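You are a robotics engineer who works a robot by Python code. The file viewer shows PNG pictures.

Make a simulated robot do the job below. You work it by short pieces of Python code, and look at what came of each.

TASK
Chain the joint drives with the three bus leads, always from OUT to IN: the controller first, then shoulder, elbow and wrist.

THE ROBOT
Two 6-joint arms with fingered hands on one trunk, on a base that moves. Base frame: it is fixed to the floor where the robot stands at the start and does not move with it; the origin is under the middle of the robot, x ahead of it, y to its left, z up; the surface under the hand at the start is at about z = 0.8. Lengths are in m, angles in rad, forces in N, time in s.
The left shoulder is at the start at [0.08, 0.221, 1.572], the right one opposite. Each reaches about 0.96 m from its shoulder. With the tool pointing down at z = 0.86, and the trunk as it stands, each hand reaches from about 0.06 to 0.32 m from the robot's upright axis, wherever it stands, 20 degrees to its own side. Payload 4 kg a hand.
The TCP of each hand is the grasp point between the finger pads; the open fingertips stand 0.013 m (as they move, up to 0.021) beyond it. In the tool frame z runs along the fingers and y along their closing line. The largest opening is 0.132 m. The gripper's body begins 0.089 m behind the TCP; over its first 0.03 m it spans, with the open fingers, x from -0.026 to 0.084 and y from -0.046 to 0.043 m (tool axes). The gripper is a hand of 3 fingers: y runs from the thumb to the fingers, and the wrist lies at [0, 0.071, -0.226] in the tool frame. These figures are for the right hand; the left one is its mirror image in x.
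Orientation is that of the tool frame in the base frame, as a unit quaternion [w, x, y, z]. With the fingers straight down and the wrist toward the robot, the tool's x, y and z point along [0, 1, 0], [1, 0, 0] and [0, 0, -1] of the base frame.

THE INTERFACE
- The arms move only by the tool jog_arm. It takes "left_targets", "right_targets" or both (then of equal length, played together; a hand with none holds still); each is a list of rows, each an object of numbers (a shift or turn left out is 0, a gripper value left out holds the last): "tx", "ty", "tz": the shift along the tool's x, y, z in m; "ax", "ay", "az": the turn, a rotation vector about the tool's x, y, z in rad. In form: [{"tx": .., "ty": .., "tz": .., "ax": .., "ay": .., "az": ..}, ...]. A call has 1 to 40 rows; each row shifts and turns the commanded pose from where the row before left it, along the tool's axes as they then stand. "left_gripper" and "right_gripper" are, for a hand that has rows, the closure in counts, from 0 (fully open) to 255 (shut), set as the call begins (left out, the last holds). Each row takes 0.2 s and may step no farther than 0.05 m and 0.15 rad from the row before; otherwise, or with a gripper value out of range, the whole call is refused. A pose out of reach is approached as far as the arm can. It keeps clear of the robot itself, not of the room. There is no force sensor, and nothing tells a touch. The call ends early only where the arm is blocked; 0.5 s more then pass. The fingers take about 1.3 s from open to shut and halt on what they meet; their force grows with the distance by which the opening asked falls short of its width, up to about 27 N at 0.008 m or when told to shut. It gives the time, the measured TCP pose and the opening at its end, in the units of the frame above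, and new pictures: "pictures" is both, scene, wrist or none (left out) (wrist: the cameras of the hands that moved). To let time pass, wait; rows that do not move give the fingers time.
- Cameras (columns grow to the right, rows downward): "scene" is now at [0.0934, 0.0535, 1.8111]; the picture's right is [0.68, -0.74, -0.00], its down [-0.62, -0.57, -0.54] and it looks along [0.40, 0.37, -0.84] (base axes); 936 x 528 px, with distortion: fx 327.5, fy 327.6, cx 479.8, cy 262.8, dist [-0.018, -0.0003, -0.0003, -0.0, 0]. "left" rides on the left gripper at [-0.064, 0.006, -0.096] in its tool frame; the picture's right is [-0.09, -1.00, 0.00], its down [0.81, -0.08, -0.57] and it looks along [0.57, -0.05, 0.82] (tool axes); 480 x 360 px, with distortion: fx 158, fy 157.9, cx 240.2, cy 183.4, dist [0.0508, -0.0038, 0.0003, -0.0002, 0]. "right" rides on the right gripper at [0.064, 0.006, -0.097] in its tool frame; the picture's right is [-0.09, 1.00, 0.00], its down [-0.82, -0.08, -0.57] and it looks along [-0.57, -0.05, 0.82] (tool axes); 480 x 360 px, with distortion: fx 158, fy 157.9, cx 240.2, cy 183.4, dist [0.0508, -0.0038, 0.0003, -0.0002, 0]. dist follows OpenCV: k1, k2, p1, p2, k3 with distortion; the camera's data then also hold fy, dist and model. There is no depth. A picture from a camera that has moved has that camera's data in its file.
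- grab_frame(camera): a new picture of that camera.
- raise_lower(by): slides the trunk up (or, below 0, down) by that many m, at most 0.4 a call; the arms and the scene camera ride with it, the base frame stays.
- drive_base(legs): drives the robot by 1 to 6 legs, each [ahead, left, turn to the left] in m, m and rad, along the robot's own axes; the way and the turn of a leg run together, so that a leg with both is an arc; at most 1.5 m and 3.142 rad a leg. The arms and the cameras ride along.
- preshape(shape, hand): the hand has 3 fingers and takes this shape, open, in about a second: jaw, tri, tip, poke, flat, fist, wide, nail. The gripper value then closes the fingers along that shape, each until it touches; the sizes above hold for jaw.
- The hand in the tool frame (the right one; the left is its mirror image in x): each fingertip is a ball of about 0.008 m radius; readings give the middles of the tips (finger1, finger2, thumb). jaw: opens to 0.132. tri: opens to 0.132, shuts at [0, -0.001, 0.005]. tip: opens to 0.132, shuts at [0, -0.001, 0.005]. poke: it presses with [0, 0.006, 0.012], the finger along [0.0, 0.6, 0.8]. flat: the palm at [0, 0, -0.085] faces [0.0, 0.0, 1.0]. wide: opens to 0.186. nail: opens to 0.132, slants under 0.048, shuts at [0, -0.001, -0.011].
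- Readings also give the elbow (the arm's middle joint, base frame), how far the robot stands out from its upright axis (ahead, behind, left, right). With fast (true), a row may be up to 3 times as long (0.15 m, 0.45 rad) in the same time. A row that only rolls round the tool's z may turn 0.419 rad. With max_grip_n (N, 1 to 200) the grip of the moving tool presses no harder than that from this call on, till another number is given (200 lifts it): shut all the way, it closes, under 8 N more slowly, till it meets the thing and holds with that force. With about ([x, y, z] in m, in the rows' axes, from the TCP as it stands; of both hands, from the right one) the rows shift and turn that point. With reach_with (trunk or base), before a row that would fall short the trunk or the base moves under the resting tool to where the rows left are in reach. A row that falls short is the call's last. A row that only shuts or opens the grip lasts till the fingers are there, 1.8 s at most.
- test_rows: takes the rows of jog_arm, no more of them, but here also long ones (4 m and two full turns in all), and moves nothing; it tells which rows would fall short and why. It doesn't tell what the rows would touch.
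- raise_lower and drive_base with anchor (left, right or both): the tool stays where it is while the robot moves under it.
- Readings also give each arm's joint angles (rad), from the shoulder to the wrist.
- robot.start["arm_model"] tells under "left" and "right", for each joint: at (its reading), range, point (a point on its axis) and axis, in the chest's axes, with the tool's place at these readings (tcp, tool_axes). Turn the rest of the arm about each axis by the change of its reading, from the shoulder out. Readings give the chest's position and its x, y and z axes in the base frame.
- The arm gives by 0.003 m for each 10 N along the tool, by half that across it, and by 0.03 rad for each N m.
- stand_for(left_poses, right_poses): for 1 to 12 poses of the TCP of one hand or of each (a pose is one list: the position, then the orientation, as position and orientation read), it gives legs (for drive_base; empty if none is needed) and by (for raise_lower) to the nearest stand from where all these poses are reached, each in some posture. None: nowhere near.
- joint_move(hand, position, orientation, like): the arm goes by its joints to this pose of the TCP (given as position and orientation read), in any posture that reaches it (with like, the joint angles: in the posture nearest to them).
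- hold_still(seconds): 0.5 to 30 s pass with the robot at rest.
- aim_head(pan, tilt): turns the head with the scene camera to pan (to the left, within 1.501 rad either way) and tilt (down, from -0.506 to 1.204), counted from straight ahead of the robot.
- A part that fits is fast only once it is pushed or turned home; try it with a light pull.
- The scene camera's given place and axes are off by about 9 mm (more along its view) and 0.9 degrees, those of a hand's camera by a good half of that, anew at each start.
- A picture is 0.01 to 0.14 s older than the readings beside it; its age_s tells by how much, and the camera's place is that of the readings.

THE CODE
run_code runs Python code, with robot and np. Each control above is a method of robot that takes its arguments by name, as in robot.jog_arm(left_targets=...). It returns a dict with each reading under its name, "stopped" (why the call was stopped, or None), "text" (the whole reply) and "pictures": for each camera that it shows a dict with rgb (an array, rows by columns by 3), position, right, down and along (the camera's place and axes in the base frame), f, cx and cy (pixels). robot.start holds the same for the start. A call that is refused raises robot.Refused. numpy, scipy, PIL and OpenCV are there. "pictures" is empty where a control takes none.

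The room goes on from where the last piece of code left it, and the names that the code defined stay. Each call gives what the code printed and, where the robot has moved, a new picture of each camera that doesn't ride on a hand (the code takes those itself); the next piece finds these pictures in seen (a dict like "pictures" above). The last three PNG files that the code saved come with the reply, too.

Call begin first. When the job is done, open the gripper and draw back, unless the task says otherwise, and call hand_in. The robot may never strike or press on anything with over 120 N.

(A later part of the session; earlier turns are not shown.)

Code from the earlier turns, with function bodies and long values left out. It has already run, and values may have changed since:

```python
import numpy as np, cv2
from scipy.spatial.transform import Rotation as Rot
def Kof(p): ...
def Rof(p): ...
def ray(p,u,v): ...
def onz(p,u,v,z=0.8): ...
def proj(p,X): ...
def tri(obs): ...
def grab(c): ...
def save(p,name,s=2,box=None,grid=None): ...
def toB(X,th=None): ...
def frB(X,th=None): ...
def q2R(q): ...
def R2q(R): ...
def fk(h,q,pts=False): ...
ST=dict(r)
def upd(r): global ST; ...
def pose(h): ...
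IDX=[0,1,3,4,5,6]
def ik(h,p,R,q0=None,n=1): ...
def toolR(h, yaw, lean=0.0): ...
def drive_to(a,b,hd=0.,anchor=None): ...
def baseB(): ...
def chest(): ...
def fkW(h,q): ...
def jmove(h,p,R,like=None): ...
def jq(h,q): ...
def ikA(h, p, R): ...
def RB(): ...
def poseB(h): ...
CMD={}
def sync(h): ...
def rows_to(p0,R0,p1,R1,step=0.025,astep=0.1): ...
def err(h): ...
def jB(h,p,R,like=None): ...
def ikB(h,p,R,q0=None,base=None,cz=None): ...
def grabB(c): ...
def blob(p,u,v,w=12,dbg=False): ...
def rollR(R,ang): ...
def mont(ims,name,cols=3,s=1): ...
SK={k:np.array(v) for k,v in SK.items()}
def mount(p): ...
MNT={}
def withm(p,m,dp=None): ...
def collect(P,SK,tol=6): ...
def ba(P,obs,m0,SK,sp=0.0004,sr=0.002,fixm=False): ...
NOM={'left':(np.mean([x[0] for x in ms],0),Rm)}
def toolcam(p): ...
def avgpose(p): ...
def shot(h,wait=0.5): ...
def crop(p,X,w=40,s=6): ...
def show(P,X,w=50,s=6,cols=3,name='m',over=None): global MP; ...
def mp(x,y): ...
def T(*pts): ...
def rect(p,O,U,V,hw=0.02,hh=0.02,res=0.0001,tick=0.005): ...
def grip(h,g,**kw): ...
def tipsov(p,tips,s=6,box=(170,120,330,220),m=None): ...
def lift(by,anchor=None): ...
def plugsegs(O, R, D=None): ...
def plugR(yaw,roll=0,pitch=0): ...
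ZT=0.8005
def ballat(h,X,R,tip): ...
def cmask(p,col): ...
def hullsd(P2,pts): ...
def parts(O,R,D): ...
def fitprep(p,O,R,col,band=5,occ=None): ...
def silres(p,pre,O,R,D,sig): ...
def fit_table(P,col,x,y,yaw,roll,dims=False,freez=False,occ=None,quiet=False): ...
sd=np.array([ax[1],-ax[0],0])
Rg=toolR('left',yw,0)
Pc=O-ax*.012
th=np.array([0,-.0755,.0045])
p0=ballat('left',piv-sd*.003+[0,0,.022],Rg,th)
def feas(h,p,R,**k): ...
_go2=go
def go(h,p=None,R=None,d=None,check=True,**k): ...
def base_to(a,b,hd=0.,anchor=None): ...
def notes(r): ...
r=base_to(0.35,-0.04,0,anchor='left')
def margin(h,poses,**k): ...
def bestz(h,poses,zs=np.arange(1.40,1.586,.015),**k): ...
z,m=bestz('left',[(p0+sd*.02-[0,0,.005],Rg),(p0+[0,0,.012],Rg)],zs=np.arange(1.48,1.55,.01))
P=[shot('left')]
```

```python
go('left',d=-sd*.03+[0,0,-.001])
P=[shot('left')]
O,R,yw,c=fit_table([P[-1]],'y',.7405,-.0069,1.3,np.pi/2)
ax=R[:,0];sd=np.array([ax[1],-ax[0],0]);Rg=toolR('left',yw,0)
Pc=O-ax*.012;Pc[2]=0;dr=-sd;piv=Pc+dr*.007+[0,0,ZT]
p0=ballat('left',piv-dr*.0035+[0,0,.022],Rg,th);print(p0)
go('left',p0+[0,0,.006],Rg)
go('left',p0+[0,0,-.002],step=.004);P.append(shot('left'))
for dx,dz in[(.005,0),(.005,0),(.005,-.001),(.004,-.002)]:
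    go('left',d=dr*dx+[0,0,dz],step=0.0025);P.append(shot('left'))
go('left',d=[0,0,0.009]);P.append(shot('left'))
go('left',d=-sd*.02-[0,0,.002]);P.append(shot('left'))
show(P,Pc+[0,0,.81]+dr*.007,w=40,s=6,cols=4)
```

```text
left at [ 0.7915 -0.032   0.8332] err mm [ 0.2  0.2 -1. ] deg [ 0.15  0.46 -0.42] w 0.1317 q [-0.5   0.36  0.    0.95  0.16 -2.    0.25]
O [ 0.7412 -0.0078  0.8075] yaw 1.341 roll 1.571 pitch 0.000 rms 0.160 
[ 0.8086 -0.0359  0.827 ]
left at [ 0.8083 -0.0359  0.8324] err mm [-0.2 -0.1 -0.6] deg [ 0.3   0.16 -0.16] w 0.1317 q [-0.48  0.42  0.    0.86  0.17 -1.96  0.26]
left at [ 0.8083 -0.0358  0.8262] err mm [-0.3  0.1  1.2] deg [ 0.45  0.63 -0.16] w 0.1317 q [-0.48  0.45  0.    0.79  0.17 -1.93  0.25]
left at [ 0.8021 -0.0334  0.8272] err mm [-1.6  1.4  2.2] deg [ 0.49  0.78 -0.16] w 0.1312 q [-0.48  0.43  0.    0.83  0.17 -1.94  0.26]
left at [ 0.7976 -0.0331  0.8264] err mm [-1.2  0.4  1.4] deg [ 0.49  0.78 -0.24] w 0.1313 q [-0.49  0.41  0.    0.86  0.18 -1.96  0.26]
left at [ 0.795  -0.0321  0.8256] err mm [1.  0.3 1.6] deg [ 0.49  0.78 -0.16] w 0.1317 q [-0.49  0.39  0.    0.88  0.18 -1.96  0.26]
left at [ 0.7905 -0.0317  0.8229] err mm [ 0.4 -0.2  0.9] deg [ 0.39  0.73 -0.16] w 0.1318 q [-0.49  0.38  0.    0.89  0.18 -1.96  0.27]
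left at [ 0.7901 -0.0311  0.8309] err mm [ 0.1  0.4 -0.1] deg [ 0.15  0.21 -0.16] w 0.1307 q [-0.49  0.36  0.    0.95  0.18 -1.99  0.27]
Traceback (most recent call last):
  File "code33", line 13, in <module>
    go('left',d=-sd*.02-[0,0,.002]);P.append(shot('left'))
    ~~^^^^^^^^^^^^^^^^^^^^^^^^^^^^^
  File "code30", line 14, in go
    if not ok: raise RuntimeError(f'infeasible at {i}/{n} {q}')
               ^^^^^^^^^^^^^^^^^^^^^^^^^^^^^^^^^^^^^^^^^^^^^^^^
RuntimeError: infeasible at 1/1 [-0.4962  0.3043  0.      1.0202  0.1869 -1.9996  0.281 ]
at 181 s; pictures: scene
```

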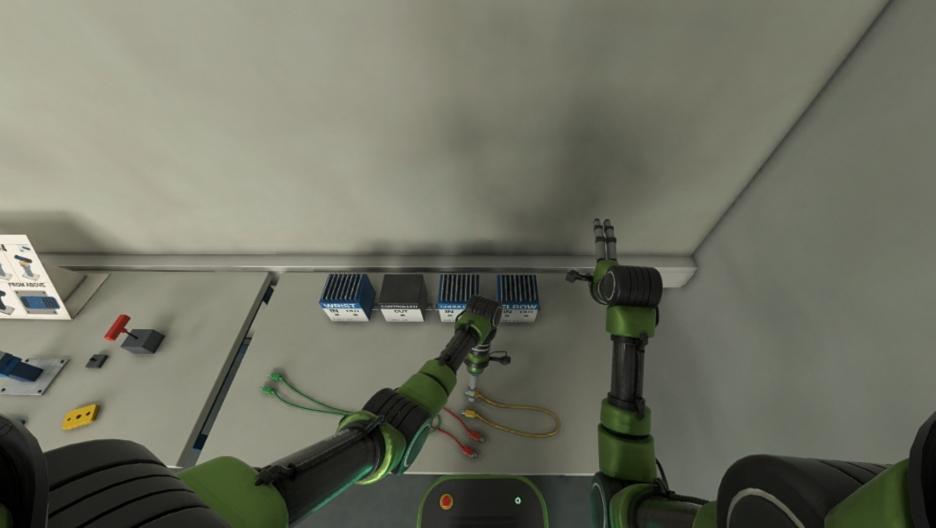

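```python
lift(0.04)
go('left',d=-sd*.05)
P.append(shot('left'))
show(P,Pc+[0,0,.81]+dr*.007,w=40,s=6,cols=4)
```

```text
chest z 1.559 left [ 0.7886 -0.0307  0.8689] right [ 0.9586 -0.3144  1.201 ]
Traceback (most recent call last):
  File "code34", line 3, in <module>
    go('left',d=-sd*.05)
    ~~^^^^^^^^^^^^^^^^^^
  File "code30", line 14, in go
    if not ok: raise RuntimeError(f'infeasible at {i}/{n} {q}')
               ^^^^^^^^^^^^^^^^^^^^^^^^^^^^^^^^^^^^^^^^^^^^^^^^
RuntimeError: infeasible at 1/1 [-0.519   0.2146  0.      1.1292  0.2021 -2.0071  0.3088]
at 182 s; pictures: scene
```

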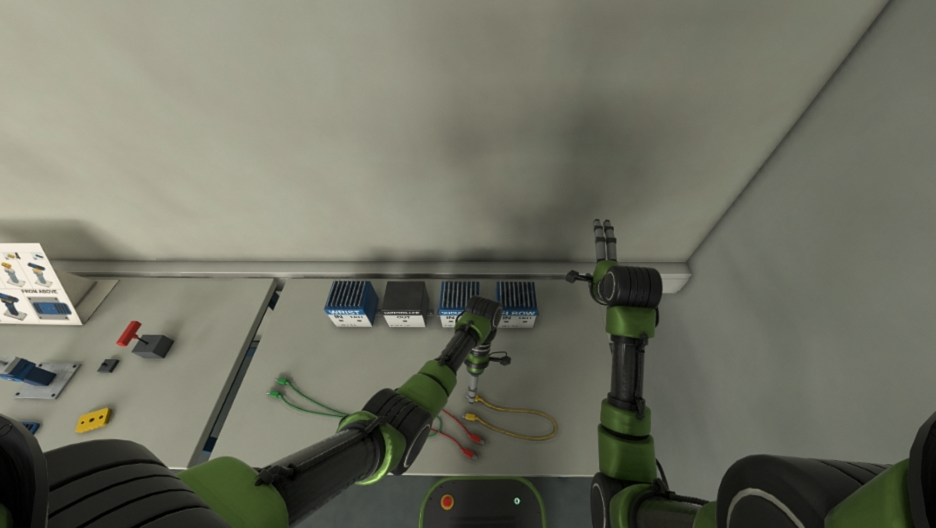

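```python
go('left',d=-sd*.06+[0,0,-.022])
P.append(shot('left'))
show(P,Pc+[0,0,.81]+dr*.007,w=40,s=6,cols=4)
```

```text
left at [ 0.7336 -0.0187  0.8502] err mm [ 3.4 -1.7  3.3] deg [ 0.05 -0.1  -0.  ] w 0.1314 q [-0.53  0.2   0.    1.12  0.2  -1.99  0.31]
at 184 s; pictures: scene, m.png
```

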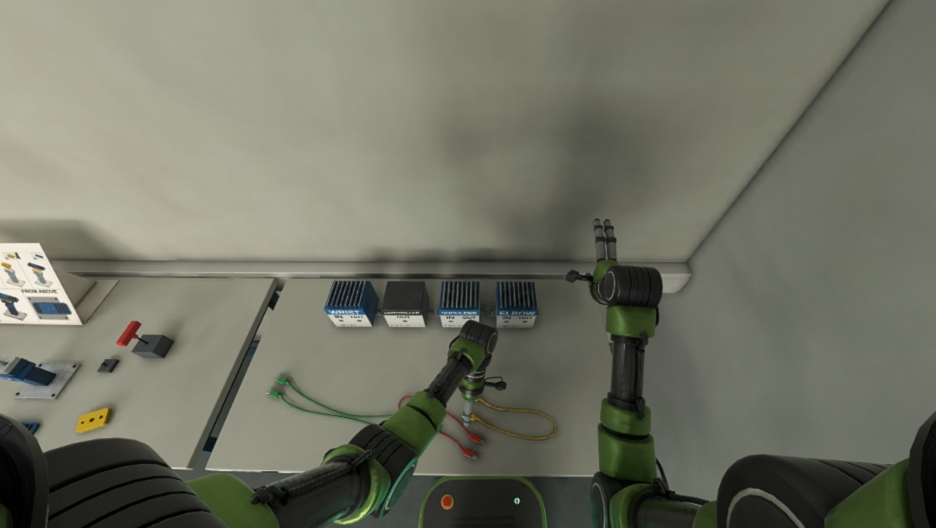

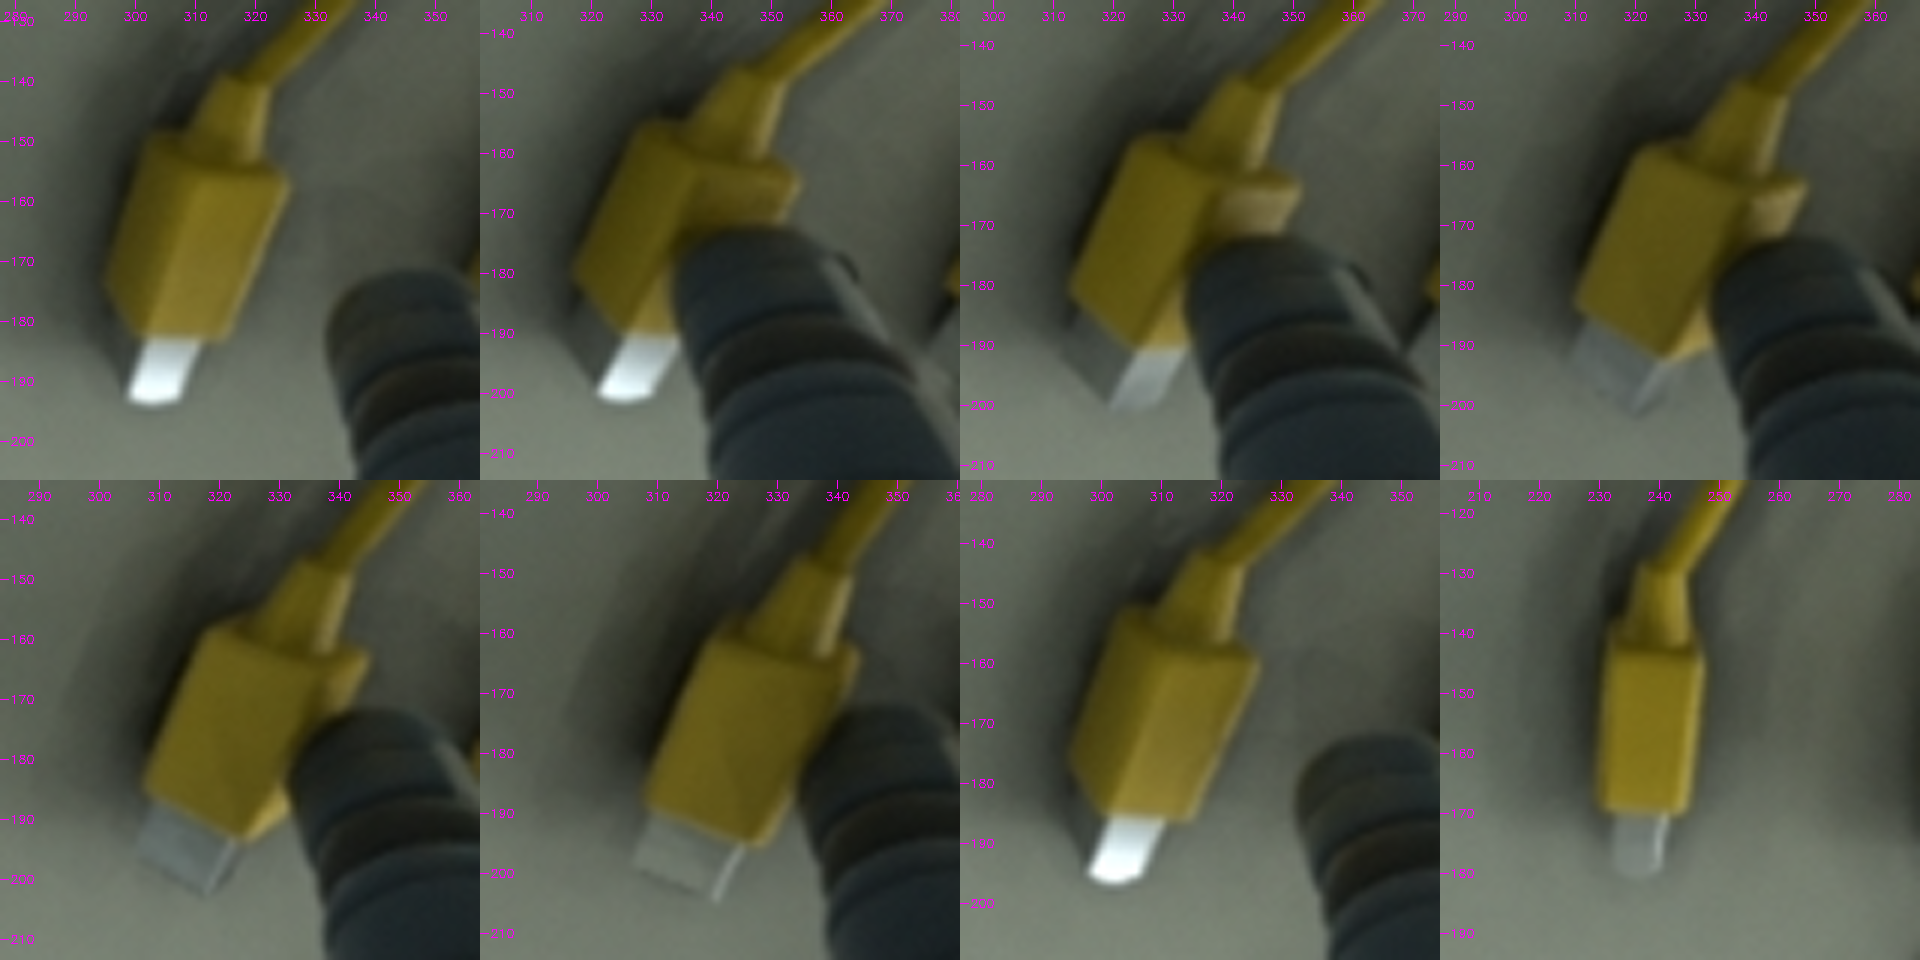

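```python
O,R,yw,c=fit_table([P[-1]],'y',.7385,-.0069,1.33,np.pi/2)
ax=R[:,0];sd=np.array([ax[1],-ax[0],0]);Rg=toolR('left',yw,0)
Pc=O-ax*.012;Pc[2]=0;dr=-sd;piv=Pc+dr*.007+[0,0,ZT]
p0=ballat('left',piv-dr*.0045+[0,0,.022],Rg,th);print(p0)
go('left',p0+[0,0,.016],Rg)
lift(1.535-ST['chest position'][2],'left')
go('left',p0+[0,0,.006],Rg)
go('left',p0+[0,0,-.002],step=.004);P=[shot('left')]
for dx,dz in[(.012,0),(.007,-.002),(.004,-.002),(.003,-.002),(.002,-.002)]:
    go('left',d=dr*dx+[0,0,dz],step=0.0025);P.append(shot('left'))
go('left',d=[0,0,0.008]+dr*.003,step=.003);P.append(shot('left'))
go('left',d=[0,0,0.008],step=.004);P.append(shot('left'))
show(P,Pc+[0,0,.81]+dr*.007,w=40,s=6,cols=4)
```

```text
O [ 0.7402 -0.0063  0.8075] yaw 1.356 roll 1.571 pitch 0.000 rms 0.130 
[ 0.8089 -0.0336  0.827 ]
left at [ 0.8106 -0.034   0.8462] err mm [ 1.6 -0.4  3.2] deg [ 0.    0.   -0.15] w 0.1314 q [-0.48  0.48  0.    0.68  0.17 -1.83  0.24]
chest z 1.5373 left [ 0.8102 -0.0342  0.8463] right [ 0.9597 -0.315   1.1784]
left at [ 0.8103 -0.0342  0.8331] err mm [ 1.3 -0.7  0.1] deg [ 0.    0.   -0.15] w 0.1314 q [-0.48  0.45  0.    0.76  0.17 -1.88  0.25]
left at [ 0.8101 -0.0338  0.8274] err mm [ 1.2 -0.3  2.4] deg [0.05 0.16 0.18] w 0.1314 q [-0.48  0.48  0.    0.7   0.18 -1.85  0.25]
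left at [ 0.796  -0.0309  0.8249] err mm [-1.2  0.1 -0.1] deg [-0.02  0.51  0.34] w 0.1314 q [-0.48  0.42  0.    0.78  0.18 -1.88  0.26]
left at [ 0.7886 -0.0294  0.8223] err mm [-1.8  0.1 -0.7] deg [0.05 0.16 0.34] w 0.1318 q [-0.48  0.39  0.    0.82  0.18 -1.88  0.27]
left at [ 0.7872 -0.0291  0.8209] err mm [ 0.7 -0.4 -0.1] deg [0.   0.   0.34] w 0.1317 q [-0.49  0.38  0.    0.83  0.18 -1.88  0.27]
left at [ 0.7849 -0.0297  0.8191] err mm [ 1.4 -1.7  0.1] deg [0.   0.   0.34] w 0.1317 q [-0.49  0.38  0.    0.83  0.18 -1.88  0.27]
left at [ 0.7817 -0.0284  0.8164] err mm [ 0.1 -0.8 -0.6] deg [0.   0.   0.34] w 0.1317 q [-0.49  0.37  0.    0.83  0.19 -1.87  0.27]
left at [ 0.7782 -0.0276  0.8252] err mm [-0.4 -0.6  0.2] deg [0.   0.   0.34] w 0.1317 q [-0.49  0.35  0.    0.9   0.19 -1.91  0.28]
left at [ 0.7791 -0.0277  0.8324] err mm [ 0.4 -0.7 -0.6] deg [0.   0.   0.34] w 0.1317 q [-0.49  0.33  0.    0.94  0.19 -1.94  0.29]
at 199 s; pictures: scene, m.png
```

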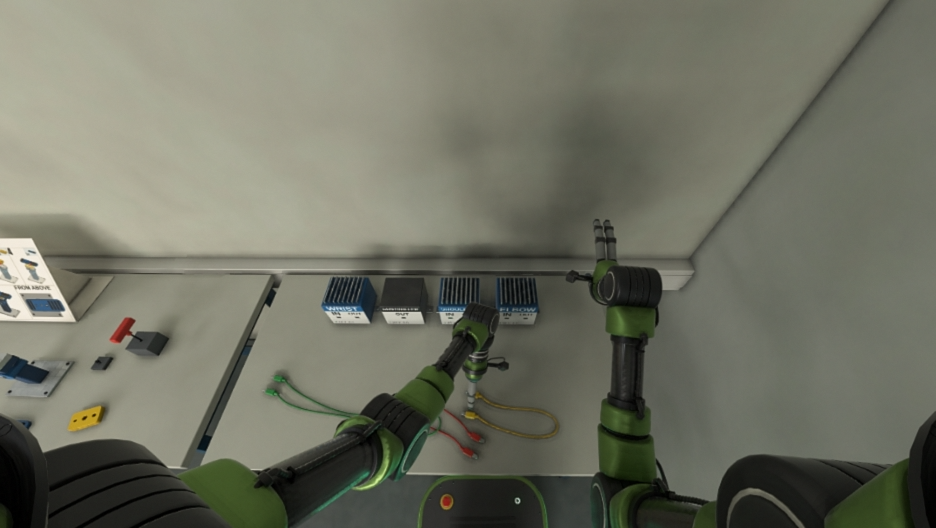

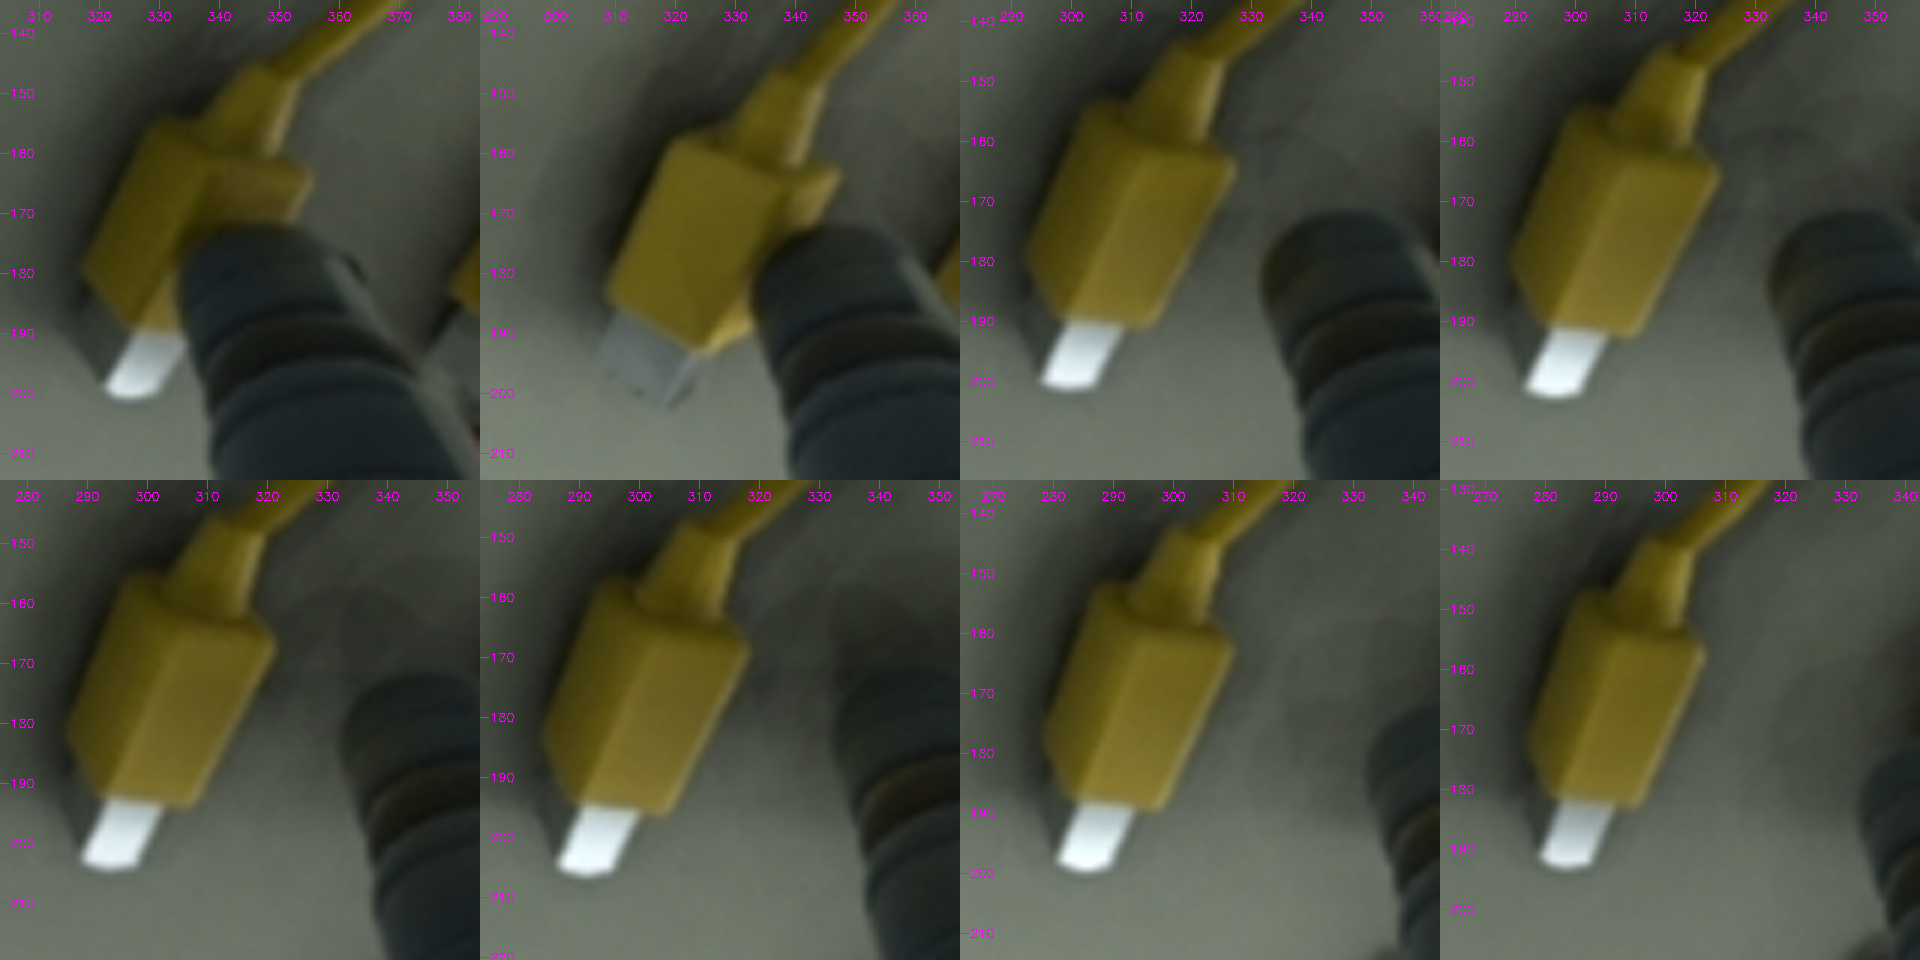

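```python
lift(1.58-ST['chest position'][2])
def tiltR(R,ang): return R@Rot.from_rotvec([ang,0,0]).as_matrix()
p_,R_=CMD['left'];Rt=tiltR(R_,-0.6);print(Rt[:,2])
go('left',[0.80,0.08,0.98],Rt)
jq('left',[0.25,0.0,0,2.15,0,-1.6,0]);sync('left')
Ri=toolR('right',0,0.35)
q,e=ikB('right',[0.86,-0.15,0.97],Ri,q0=[0,.5,0,1,-.7,-1.4,-1]);print(q,e)
q,e=ikB('right',[0.86,-0.15,0.97],Ri,q0=[0,.5,0,1,.7,-1.4,1]);print(q,e)
```

```text
chest z 1.5757 left [ 0.7801 -0.0253  0.876 ] right [ 0.9596 -0.3154  1.2197]
[ 0.5524 -0.1169 -0.8253]
left at [0.7992 0.0801 0.9784] err mm [-0.8  0.1 -1.6] deg [-0.    0.24 -0.45] w 0.1317 q [-0.28 -0.18  0.    1.87  0.   -1.8   0.06]
[-0.4676  0.0462  0.      1.5705 -0.768  -1.6626 -1.0285] 4.186976467276631e-10
[-0.4676  0.0462  0.      1.5705 -0.768  -1.6626 -1.0285] 2.845010537873755e-09
at 204 s; pictures: scene
```

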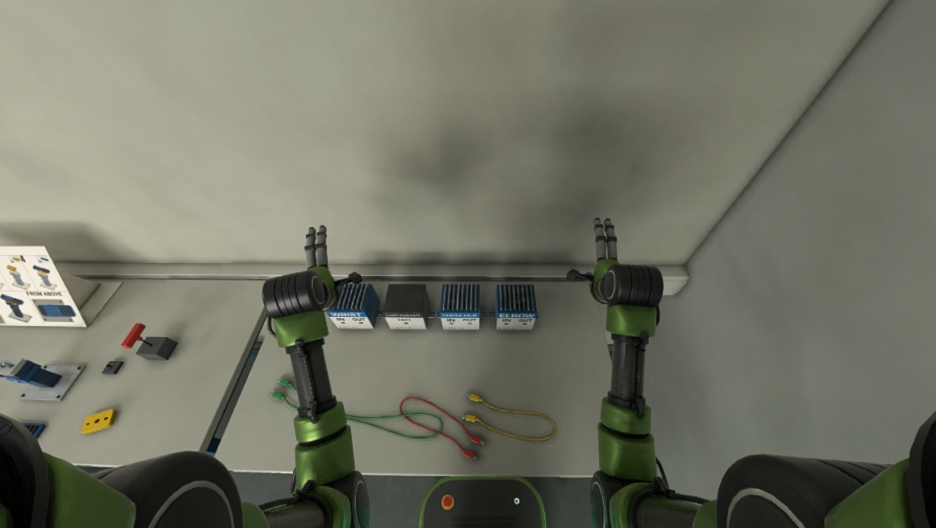

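```python
q,e=ikB('right',[0.82,-0.15,1.02],Ri,q0=q);print(q,e)
jB('right',[0.82,-0.15,1.02],Ri,q)
go('right',[0.86,-0.15,0.95],Ri)
lift(-0.04,'right')
BV=[shot('right')]
views=[((0.89,-0.15,0.88),0.0,0.35,0),((0.90,-0.15,0.86),0.0,0.6,0),((0.89,-0.09,0.87),0.5,0.35,0),((0.89,-0.09,0.88),-0.45,0.35,0),((0.89,-0.06,0.92),0,0.0,0),((0.89,0.03,0.88),0,0.35,0.35),((0.89,0.03,0.88),0,0.35,-0.35),((0.89,0.03,0.87),0.5,0.3,0),((0.90,0.03,0.855),0.0,0.35,0),((0.89,-0.13,0.88),0,0.35,0.35),((0.89,-0.16,0.88),0,0.35,-0.35)]
for pp,yaw,lean,roll in views:
    R=rollR(toolR('right',yaw,lean),roll)
    try: go('right',pp,R,quiet=True)
    except RuntimeError as ex: print('skip',pp,ex);continue
    BV.append(shot('right'))
mont(BV,'m',cols=4)
obsR=collect(BV,SK,8);print([(o[0],o[1]) for o in obsR])
m,S,D=ba(BV,obsR,NOM['right'],SK)
obsR=collect([withm(a,m) for a in BV],dict(SK,**S),3)
m,S,D=ba(BV,obsR,NOM['right'],SK);MNT['right']=m;print(m[0],SK)
```

```text
[-0.5175 -0.0455  0.      1.8181 -0.7865 -1.8085 -1.1034] 1.466376573320011e-09
right [ 0.8194 -0.1508  1.0204] (array([-0.5681, -0.8268,  0.4   ]), array([0.0421, 0.0096, 0.09  ])) [-0.518, -0.056, 0.0, 1.834, -0.787, -1.81, -1.103]
right at [ 0.8594 -0.1493  0.9506] err mm [-0.6  0.7  0.6] deg [-0.04  0.16  0.05] w 0.1317 q [-0.47  0.04  0.    1.52 -0.76 -1.62 -0.99]
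chest z 1.5403 left [0.9446 0.3173 1.1801] right [ 0.859  -0.1494  0.9503]
skip (0.89, 0.03, 0.88) infeasible at 2/2 [-0.8314  0.766   0.      0.2115 -0.8758 -1.6414 -0.4255]
[(0, 'eIN'), (0, 'eOUT'), (1, 'sIN'), (1, 'eIN'), (1, 'eOUT'), (2, 'eIN'), (2, 'eOUT'), (3, 'wOUT'), (3, 'sIN'), (3, 'sOUT'), (3, 'eIN'), (4, 'eIN'), (4, 'eOUT'), (5, 'cOUT'), (5, 'sOUT'), (5, 'eIN'), (6, 'wOUT'), (6, 'sIN'), (6, 'sOUT'), (6, 'eOUT'), (7, 'cOUT'), (7, 'sIN'), (7, 'sOUT'), (8, 'sIN'), (8, 'sOUT'), (8, 'eIN'), (8, 'eOUT'), (9, 'cOUT'), (9, 'sOUT'), (9, 'eIN'), (9, 'eOUT'), (10, 'sOUT'), (10, 'eIN'), (10, 'eOUT')]
rms px 0.08476232358337904 n 34 mount d [ 3.6934  2.9999  1.4811  2.3198 -0.755  -2.1356] sd [0.8386 0.8149 0.9965 3.5584 3.6531 2.2122] pose rms [0.2369 0.2144 0.1039 0.9738 0.2042 0.8182]
cOUT [0.9676 0.2061 0.8433] [1.62 2.33 1.57] 3
eIN [ 0.962  -0.1227  0.8447] [0.73 0.71 0.88] 9
eOUT [ 0.9612 -0.1824  0.8446] [0.97 0.75 0.92] 8
sIN [0.9662 0.0575 0.8435] [1.11 0.77 1.07] 5
sOUT [ 0.9643 -0.0026  0.8441] [0.75 0.72 0.93] 7
wOUT [0.9715 0.3569 0.8422] [4.17 7.66 2.55] 2
rms px 0.0888985220000961 n 37 mount d [ 3.8503  2.479   1.4945  0.5051  1.8623 -2.9995] sd [0.8138 0.7585 0.9893 3.3668 3.2482 2.079 ] pose rms [0.2528 0.2076 0.1271 0.9838 0.2118 1.1685]
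cOUT [0.9672 0.206  0.8439] [1.57 2.33 1.55] 3
eIN [ 0.9623 -0.1227  0.8448] [0.72 0.7  0.88] 9
eOUT [ 0.9618 -0.1826  0.8447] [0.91 0.72 0.92] 9
sIN [0.966  0.0574 0.8439] [1.   0.75 1.04] 6
sOUT [ 0.9642 -0.0026  0.8444] [0.74 0.7  0.93] 7
wIN [0.9702 0.413  0.8437] [ 6.15 18.87  3.54] 1
wOUT [0.9694 0.3536 0.8438] [3.81 7.21 2.35] 2
[ 0.0681  0.0088 -0.0951] {'wIN': array([0.9706, 0.4131, 0.8453]), 'wOUT': array([0.9712, 0.3558, 0.8444]), 'cOUT': array([0.9684, 0.2059, 0.8448]), 'sIN': array([0.9659, 0.0563, 0.8451]), 'sOUT': array([ 0.9656, -0.0039,  0.8448]), 'eIN': array([ 0.9632, -0.1231,  0.8453]), 'eOUT': array([ 0.9598, -0.18  ,  0.8465])}
at 232 s; pictures: scene, m.png
```

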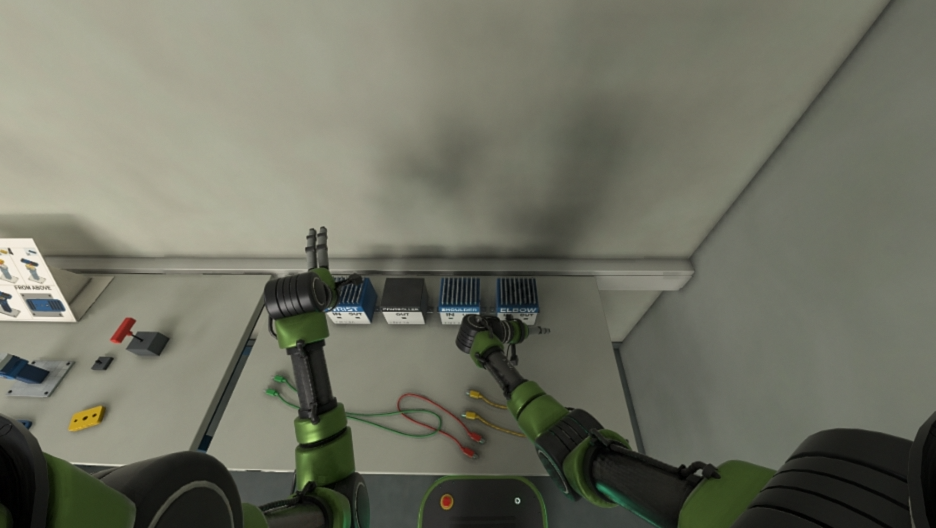

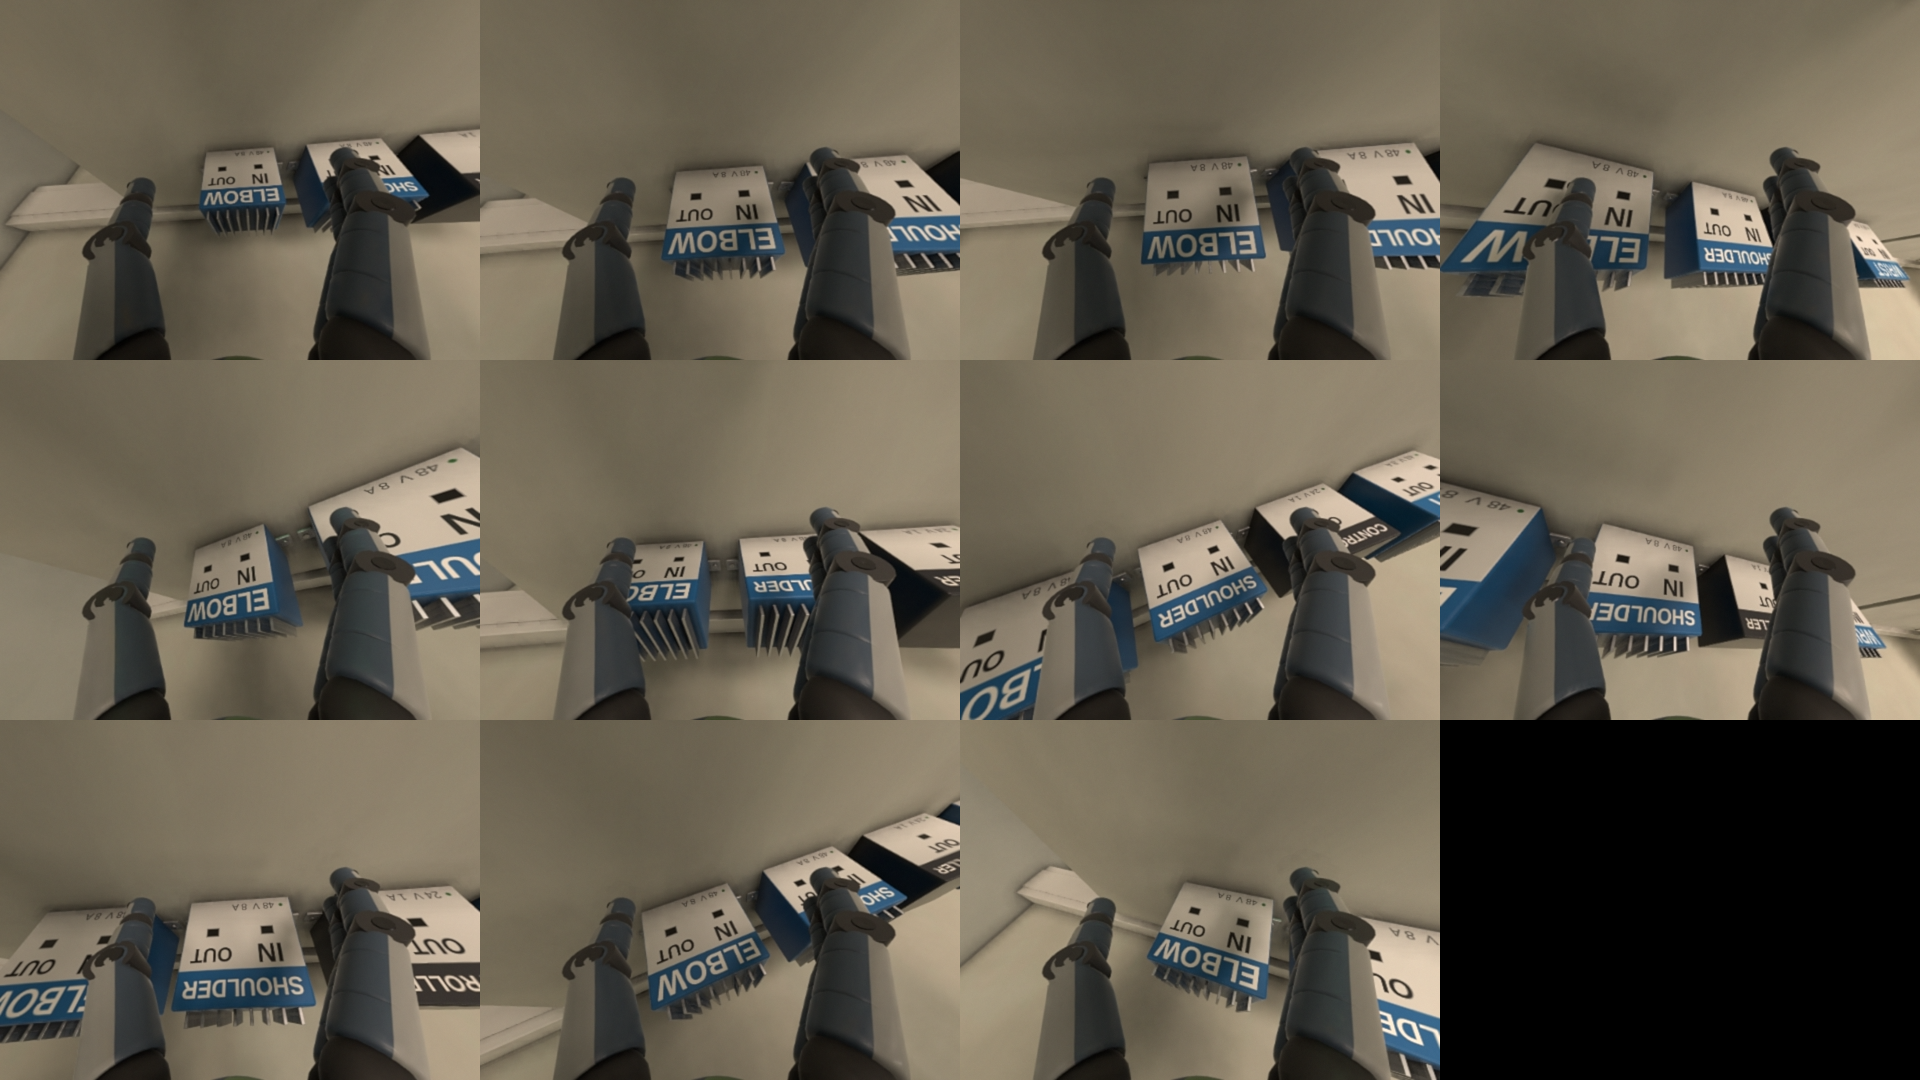

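```python
SK=dict(wIN=[.9715,.415,.8445],wOUT=[.9705,.3555,.8445],cOUT=[.968,.206,.8445],sIN=[.9658,.057,.8445],sOUT=[.9648,-.003,.8445],eIN=[.9626,-.123,.8447],eOUT=[.9616,-.1828,.8447]);SK={k:np.array(v) for k,v in SK.items()};YI=-0.017
def toolRP(h,f,dn,lean=0.):
    z=dn*np.cos(lean)+f*np.sin(lean);ff=f*np.cos(lean)-dn*np.sin(lean);x=ff if h=='left' else -ff
    return np.array([x,np.cross(z,x),z]).T
LAM=np.radians(30)
def hoR(B,beta,gam,psi=0.):
    # returns plug forward f, tool rotations {left,right}; gam = sideways angle of the left hand
    f=np.array([-np.cos(beta),0,-np.sin(beta)]);n=np.array([np.sin(beta),0,-np.cos(beta)]);y=np.array([0,1.,0])
    dL=n*np.cos(gam)-y*np.sin(gam);dR=n*np.sin(gam)+y*np.cos(gam);Z=Rot.from_rotvec([0,0,psi]).as_matrix()
    return Z@f,dict(left=Z@toolRP('left',f,dL,LAM*(B=='left')),right=Z@toolRP('right',f,dR,LAM*(B=='right')))
def mq(q,e): return min((q[3]-0.3)*.4,2.0-abs(q[5]),3-abs(q[6]),2.5-q[3],2.8-abs(q[4]),q[1]+1.1) if e<1e-3 else -e*10-.1
for beta in(30,50,70,90):
  for gam in(35,55):
    for dist,dz in((.42,-.58),(.5,-.55)):
        f,Rs=hoR('left',np.radians(beta),np.radians(gam));s=''
        for h in('left','right'):
            q,e=ik(h,np.array([dist,0,dz]),Rs[h],q0=[0,0,0,1.5,0.5,-1.3,0.8]);s+=f' | {h[0]} m={mq(q,e):.2f} {q[IDX].round(1)}'
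        print(beta,gam,dist,s)
```

```text
30 35 0.42  | l m=0.31 [-0.1  0.   1.5  1.2 -1.7  1.4] | r m=0.35 [ 0.  -0.1  1.4  1.6 -1.6  0.7]
30 35 0.5  | l m=0.28 [-0.1  0.2  1.3  1.2 -1.7  1.4] | r m=0.36 [ 0.   0.1  1.3  1.6 -1.6  0.8]
30 55 0.42  | l m=0.08 [-0.   0.1  1.2  1.4 -1.9  1.1] | r m=0.56 [-0.1 -0.3  1.7  1.4 -1.3  1. ]
30 55 0.5  | l m=0.08 [-0.   0.4  1.   1.4 -1.9  1.1] | r m=0.52 [-0.1 -0.1  1.6  1.3 -1.3  1.1]
50 35 0.42  | l m=0.46 [-0.2 -0.1  1.7  1.2 -1.5  1.1] | r m=0.34 [ 0.  -0.1  1.3  1.6 -1.7  0.3]
50 35 0.5  | l m=0.40 [-0.1  0.1  1.6  1.2 -1.6  1.2] | r m=0.34 [ 0.   0.   1.3  1.6 -1.7  0.4]
50 55 0.42  | l m=0.15 [-0.1  0.   1.4  1.3 -1.9  0.9] | r m=0.54 [-0.1 -0.3  1.7  1.5 -1.2  0.5]
50 55 0.5  | l m=0.13 [-0.   0.2  1.2  1.3 -1.9  0.9] | r m=0.52 [-0.1 -0.2  1.6  1.4 -1.2  0.6]
70 35 0.42  | l m=0.59 [-0.2 -0.3  1.8  1.1 -1.3  0.8] | r m=0.33 [ 0.  -0.1  1.3  1.6 -1.7 -0.1]
70 35 0.5  | l m=0.55 [-0.1 -0.1  1.7  1.1 -1.4  0.8] | r m=0.33 [ 0.   0.   1.2  1.6 -1.7  0. ]
70 55 0.42  | l m=0.25 [-0.1 -0.1  1.6  1.2 -1.7  0.5] | r m=0.49 [-0.2 -0.3  1.5  1.6 -1.2 -0. ]
70 55 0.5  | l m=0.22 [-0.   0.1  1.4  1.2 -1.8  0.6] | r m=0.47 [-0.1 -0.2  1.5  1.6 -1.2  0.1]
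90 35 0.42  | l m=0.57 [-0.2 -0.4  1.7  1.2 -1.1  0.3] | r m=0.34 [ 0.  -0.1  1.2  1.5 -1.7 -0.5]
90 35 0.5  | l m=0.55 [-0.2 -0.2  1.7  1.2 -1.2  0.4] | r m=0.31 [ 0.   0.1  1.1  1.5 -1.7 -0.4]
90 55 0.42  | l m=0.41 [-0.1 -0.2  1.6  1.2 -1.6  0.2] | r m=0.40 [-0.2 -0.3  1.3  1.8 -1.2 -0.6]
90 55 0.5  | l m=0.36 [-0.1 -0.   1.5  1.2 -1.6  0.2] | r m=0.40 [-0.1 -0.1  1.3  1.7 -1.2 -0.4]
at 232 s; pictures: none, as the robot has not moved
```

```python
go('right',[0.84,-0.18,0.98],toolR('right',0,0.35))
base_to(0.2,0.03,0)
HB,HG=np.radians(50),np.radians(42)
def hoposes(B,O,beta=HB,gam=None,psi=0.,sA=-.011,sB=-.0178):
    gam=(HG if B=='left' else np.pi/2-HG) if gam is None else gam
    f,Rs=hoR(B,beta,gam,psi);Aa='right' if B=='left' else 'left'
    return f,{Aa:(O+sA*f-.0065*Rs[Aa][:,2],Rs[Aa]),B:(O+sB*f-.0045*Rs[B][:,2],Rs[B])}
Oh=np.array([0.66,0.03,0.98]);f,HP=hoposes('left',Oh)
seed=[0,0,0,1.5,1.2,-1.4,0.8]
for h,back in(('right',0.06),('left',0.10)):
    p,R=HP[h];p=p-R[:,2]*back;q,e=ikB(h,p,R,q0=seed);print(h,q,e)
    jB(h,p,R,q)
grip('right',226);grip('left',170)
go('right',*HP['right'])
p,R=HP['left'];go('left',p-R[:,2]*.05,R)
mont([shot('left'),shot('right')],'m',cols=2,s=2)
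rows=rows_to(p-R[:,2]*.05,R,p,R,0.01);print(robot.test_rows(left_targets=rows)['text'])
```

```text
right at [ 0.8386 -0.1791  0.9786] err mm [-1.4  0.9 -1.4] deg [ 0.13 -0.24 -0.01] w 0.1317 q [-0.42 -0.05  0.    1.81 -0.78 -1.73 -1.16]
base [ 0.2006  0.0295 -0.0063]
right [ 0.146  -0.2448  0.      1.6745  1.529  -1.689   0.5514] 5.337861098699017e-08
right [ 0.6317 -0.019   1.0175] (array([-1.3022,  0.4305,  0.4713]), array([ 0.0397, -0.0965,  0.1453])) [0.154, -0.243, 0.0, 1.672, 1.531, -1.698, 0.55]
left [ 0.0655 -0.0097  0.      1.8651  1.3045 -1.9163  1.2965] 1.273300587336266e-10
left [0.6515 0.0915 1.0771] (array([-1.9656,  0.9283,  0.2083]), array([ 0.0175,  0.1331, -0.0384])) [0.068, -0.021, 0.0, 1.887, 1.307, -1.923, 1.304]
right grip 226 w 0.0145 [[0.0111, 0.0147, 0.0049], [-0.0117, 0.0151, 0.0053], [0.0003, -0.0158, 0.0044]]
left grip 170 w 0.0433 [[-0.0121, 0.029, 0.0046], [0.0119, 0.03, 0.0054], [-0.0007, -0.031, 0.0045]]
right at [0.6636 0.0246 0.992 ] err mm [-0.1 -0.6  0.8] deg [ 0.04 -0.1   0.15] w 0.014 q [-0.   -0.15  0.    1.52  1.56 -1.54  0.49]
left at [0.6628 0.0631 1.037 ] err mm [ 0.7  1.5 -0.1] deg [-0.05  0.31  0.02] w 0.0433 q [-0.01 -0.01  0.    1.76  1.26 -1.82  1.21]
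every row is in reach
left fingertips at the last pose, as now bent (base frame): [[0.634, 0.293, 0.985], [0.612, 0.293, 0.975], [0.61, 0.24, 1.007]]
at 250 s; pictures: scene, m.png
```

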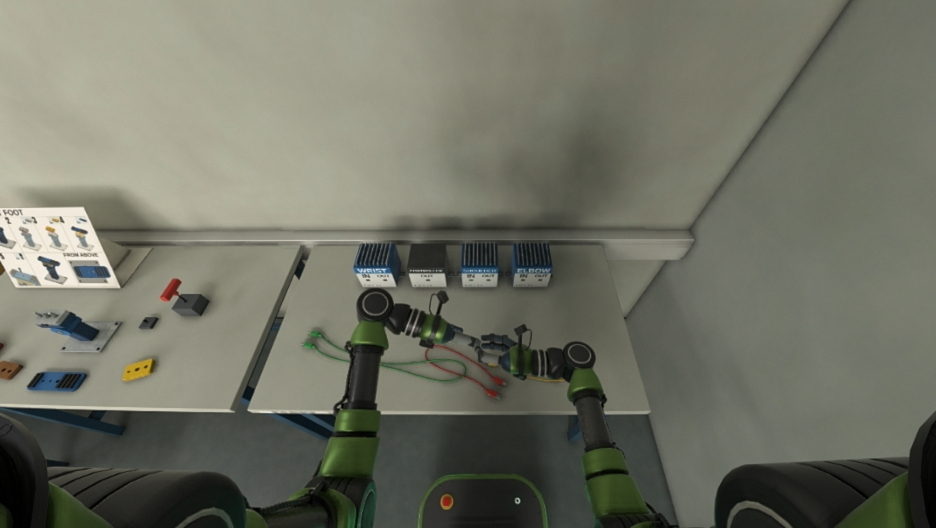

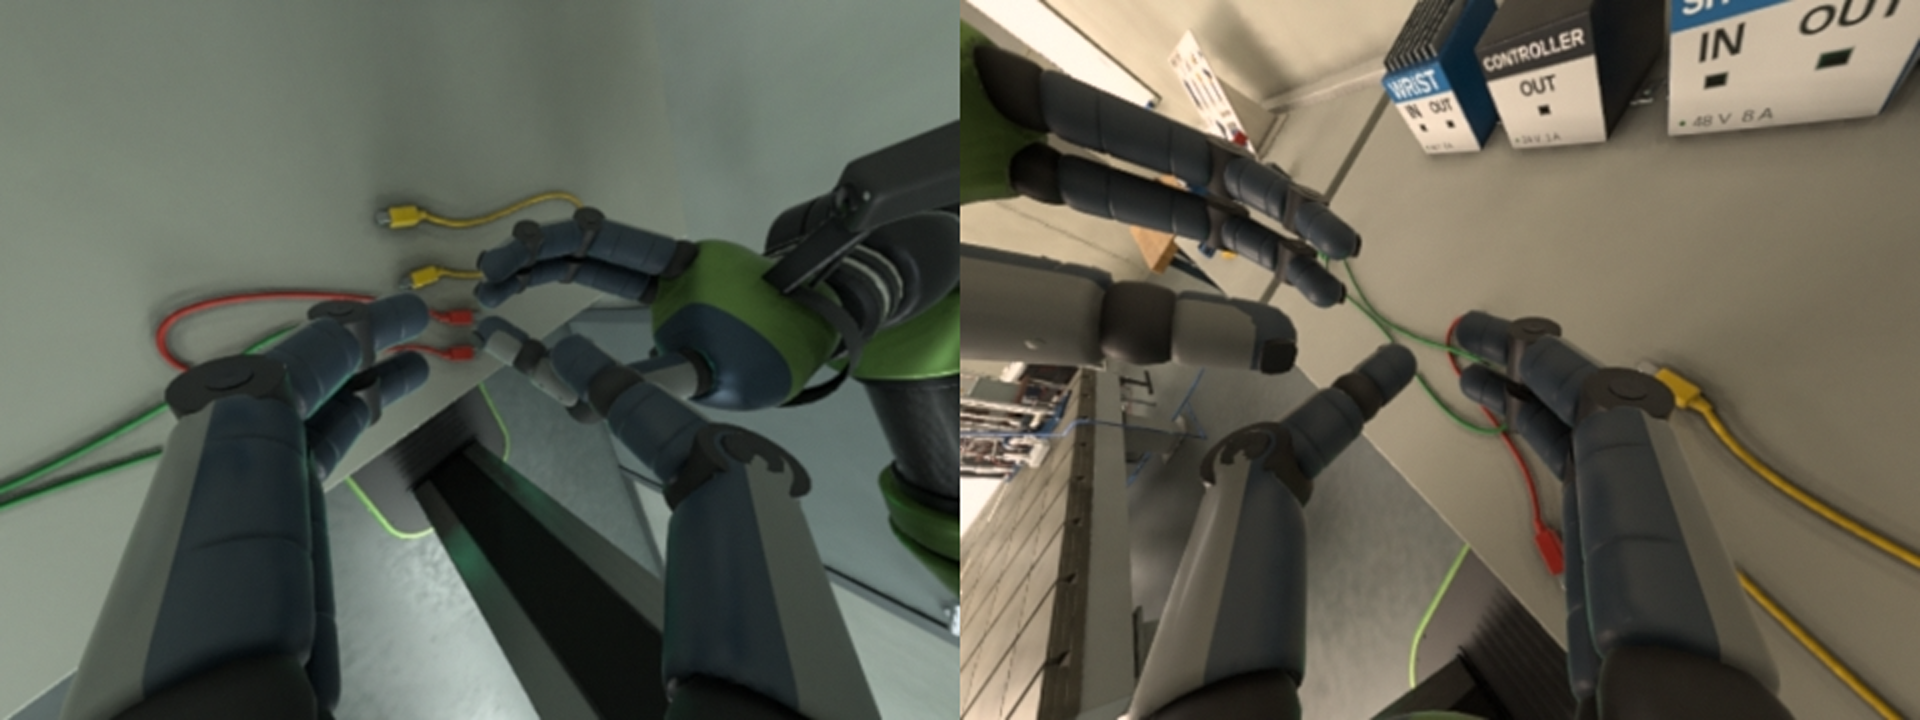

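```python
p,R=HP['left'];I=[]
r=go('left',p-R[:,2]*.02,R,step=.008);print(notes(r))
r=go('left',p,R,step=.005);print(notes(r));I+=[shot('left'),shot('right')]
grip('left',226);I+=[shot('left'),shot('right')]
print(err('left'),err('right'),ST['right_fingertips'])
mont([np.clip(i['rgb'][70:290,100:400]*1.4,0,255).astype(np.uint8) for i in I],'m',cols=2,s=3)
```

```text
left at [0.6672 0.0447 1.015 ] err mm [-0.   0.5  1.8] deg [-0.05  0.31  0.02] w 0.0433 q [-0.06  0.    0.    1.68  1.24 -1.75  1.16]
["left joints allow a turn about the tool's z of: [0.524, -1.745]"]
left at [0.6711 0.0324 0.9967] err mm [ 0.4 -0.2 -0.5] deg [-0.05  0.31  0.02] w 0.0433 q [-0.09  0.02  0.    1.61  1.24 -1.71  1.12]
["left joints allow a turn about the tool's z of: [0.698, -1.745]"]
left grip 226 w 0.0152 [[-0.0124, 0.0145, 0.0055], [0.0118, 0.0154, 0.0049], [-0.0007, -0.017, 0.0035]]
(array([ 0.5157, -0.1973, -0.4208]), array([-0.0489,  0.3113,  0.0184])) (array([ 0.0169, -0.7359,  1.1778]), array([ 0.0397, -0.0965,  0.1453])) [[0.0116, 0.0152, 0.0052], [-0.012, 0.0163, 0.0041], [-0.0001, -0.0167, 0.0046]]
at 256 s; pictures: scene, m.png
```

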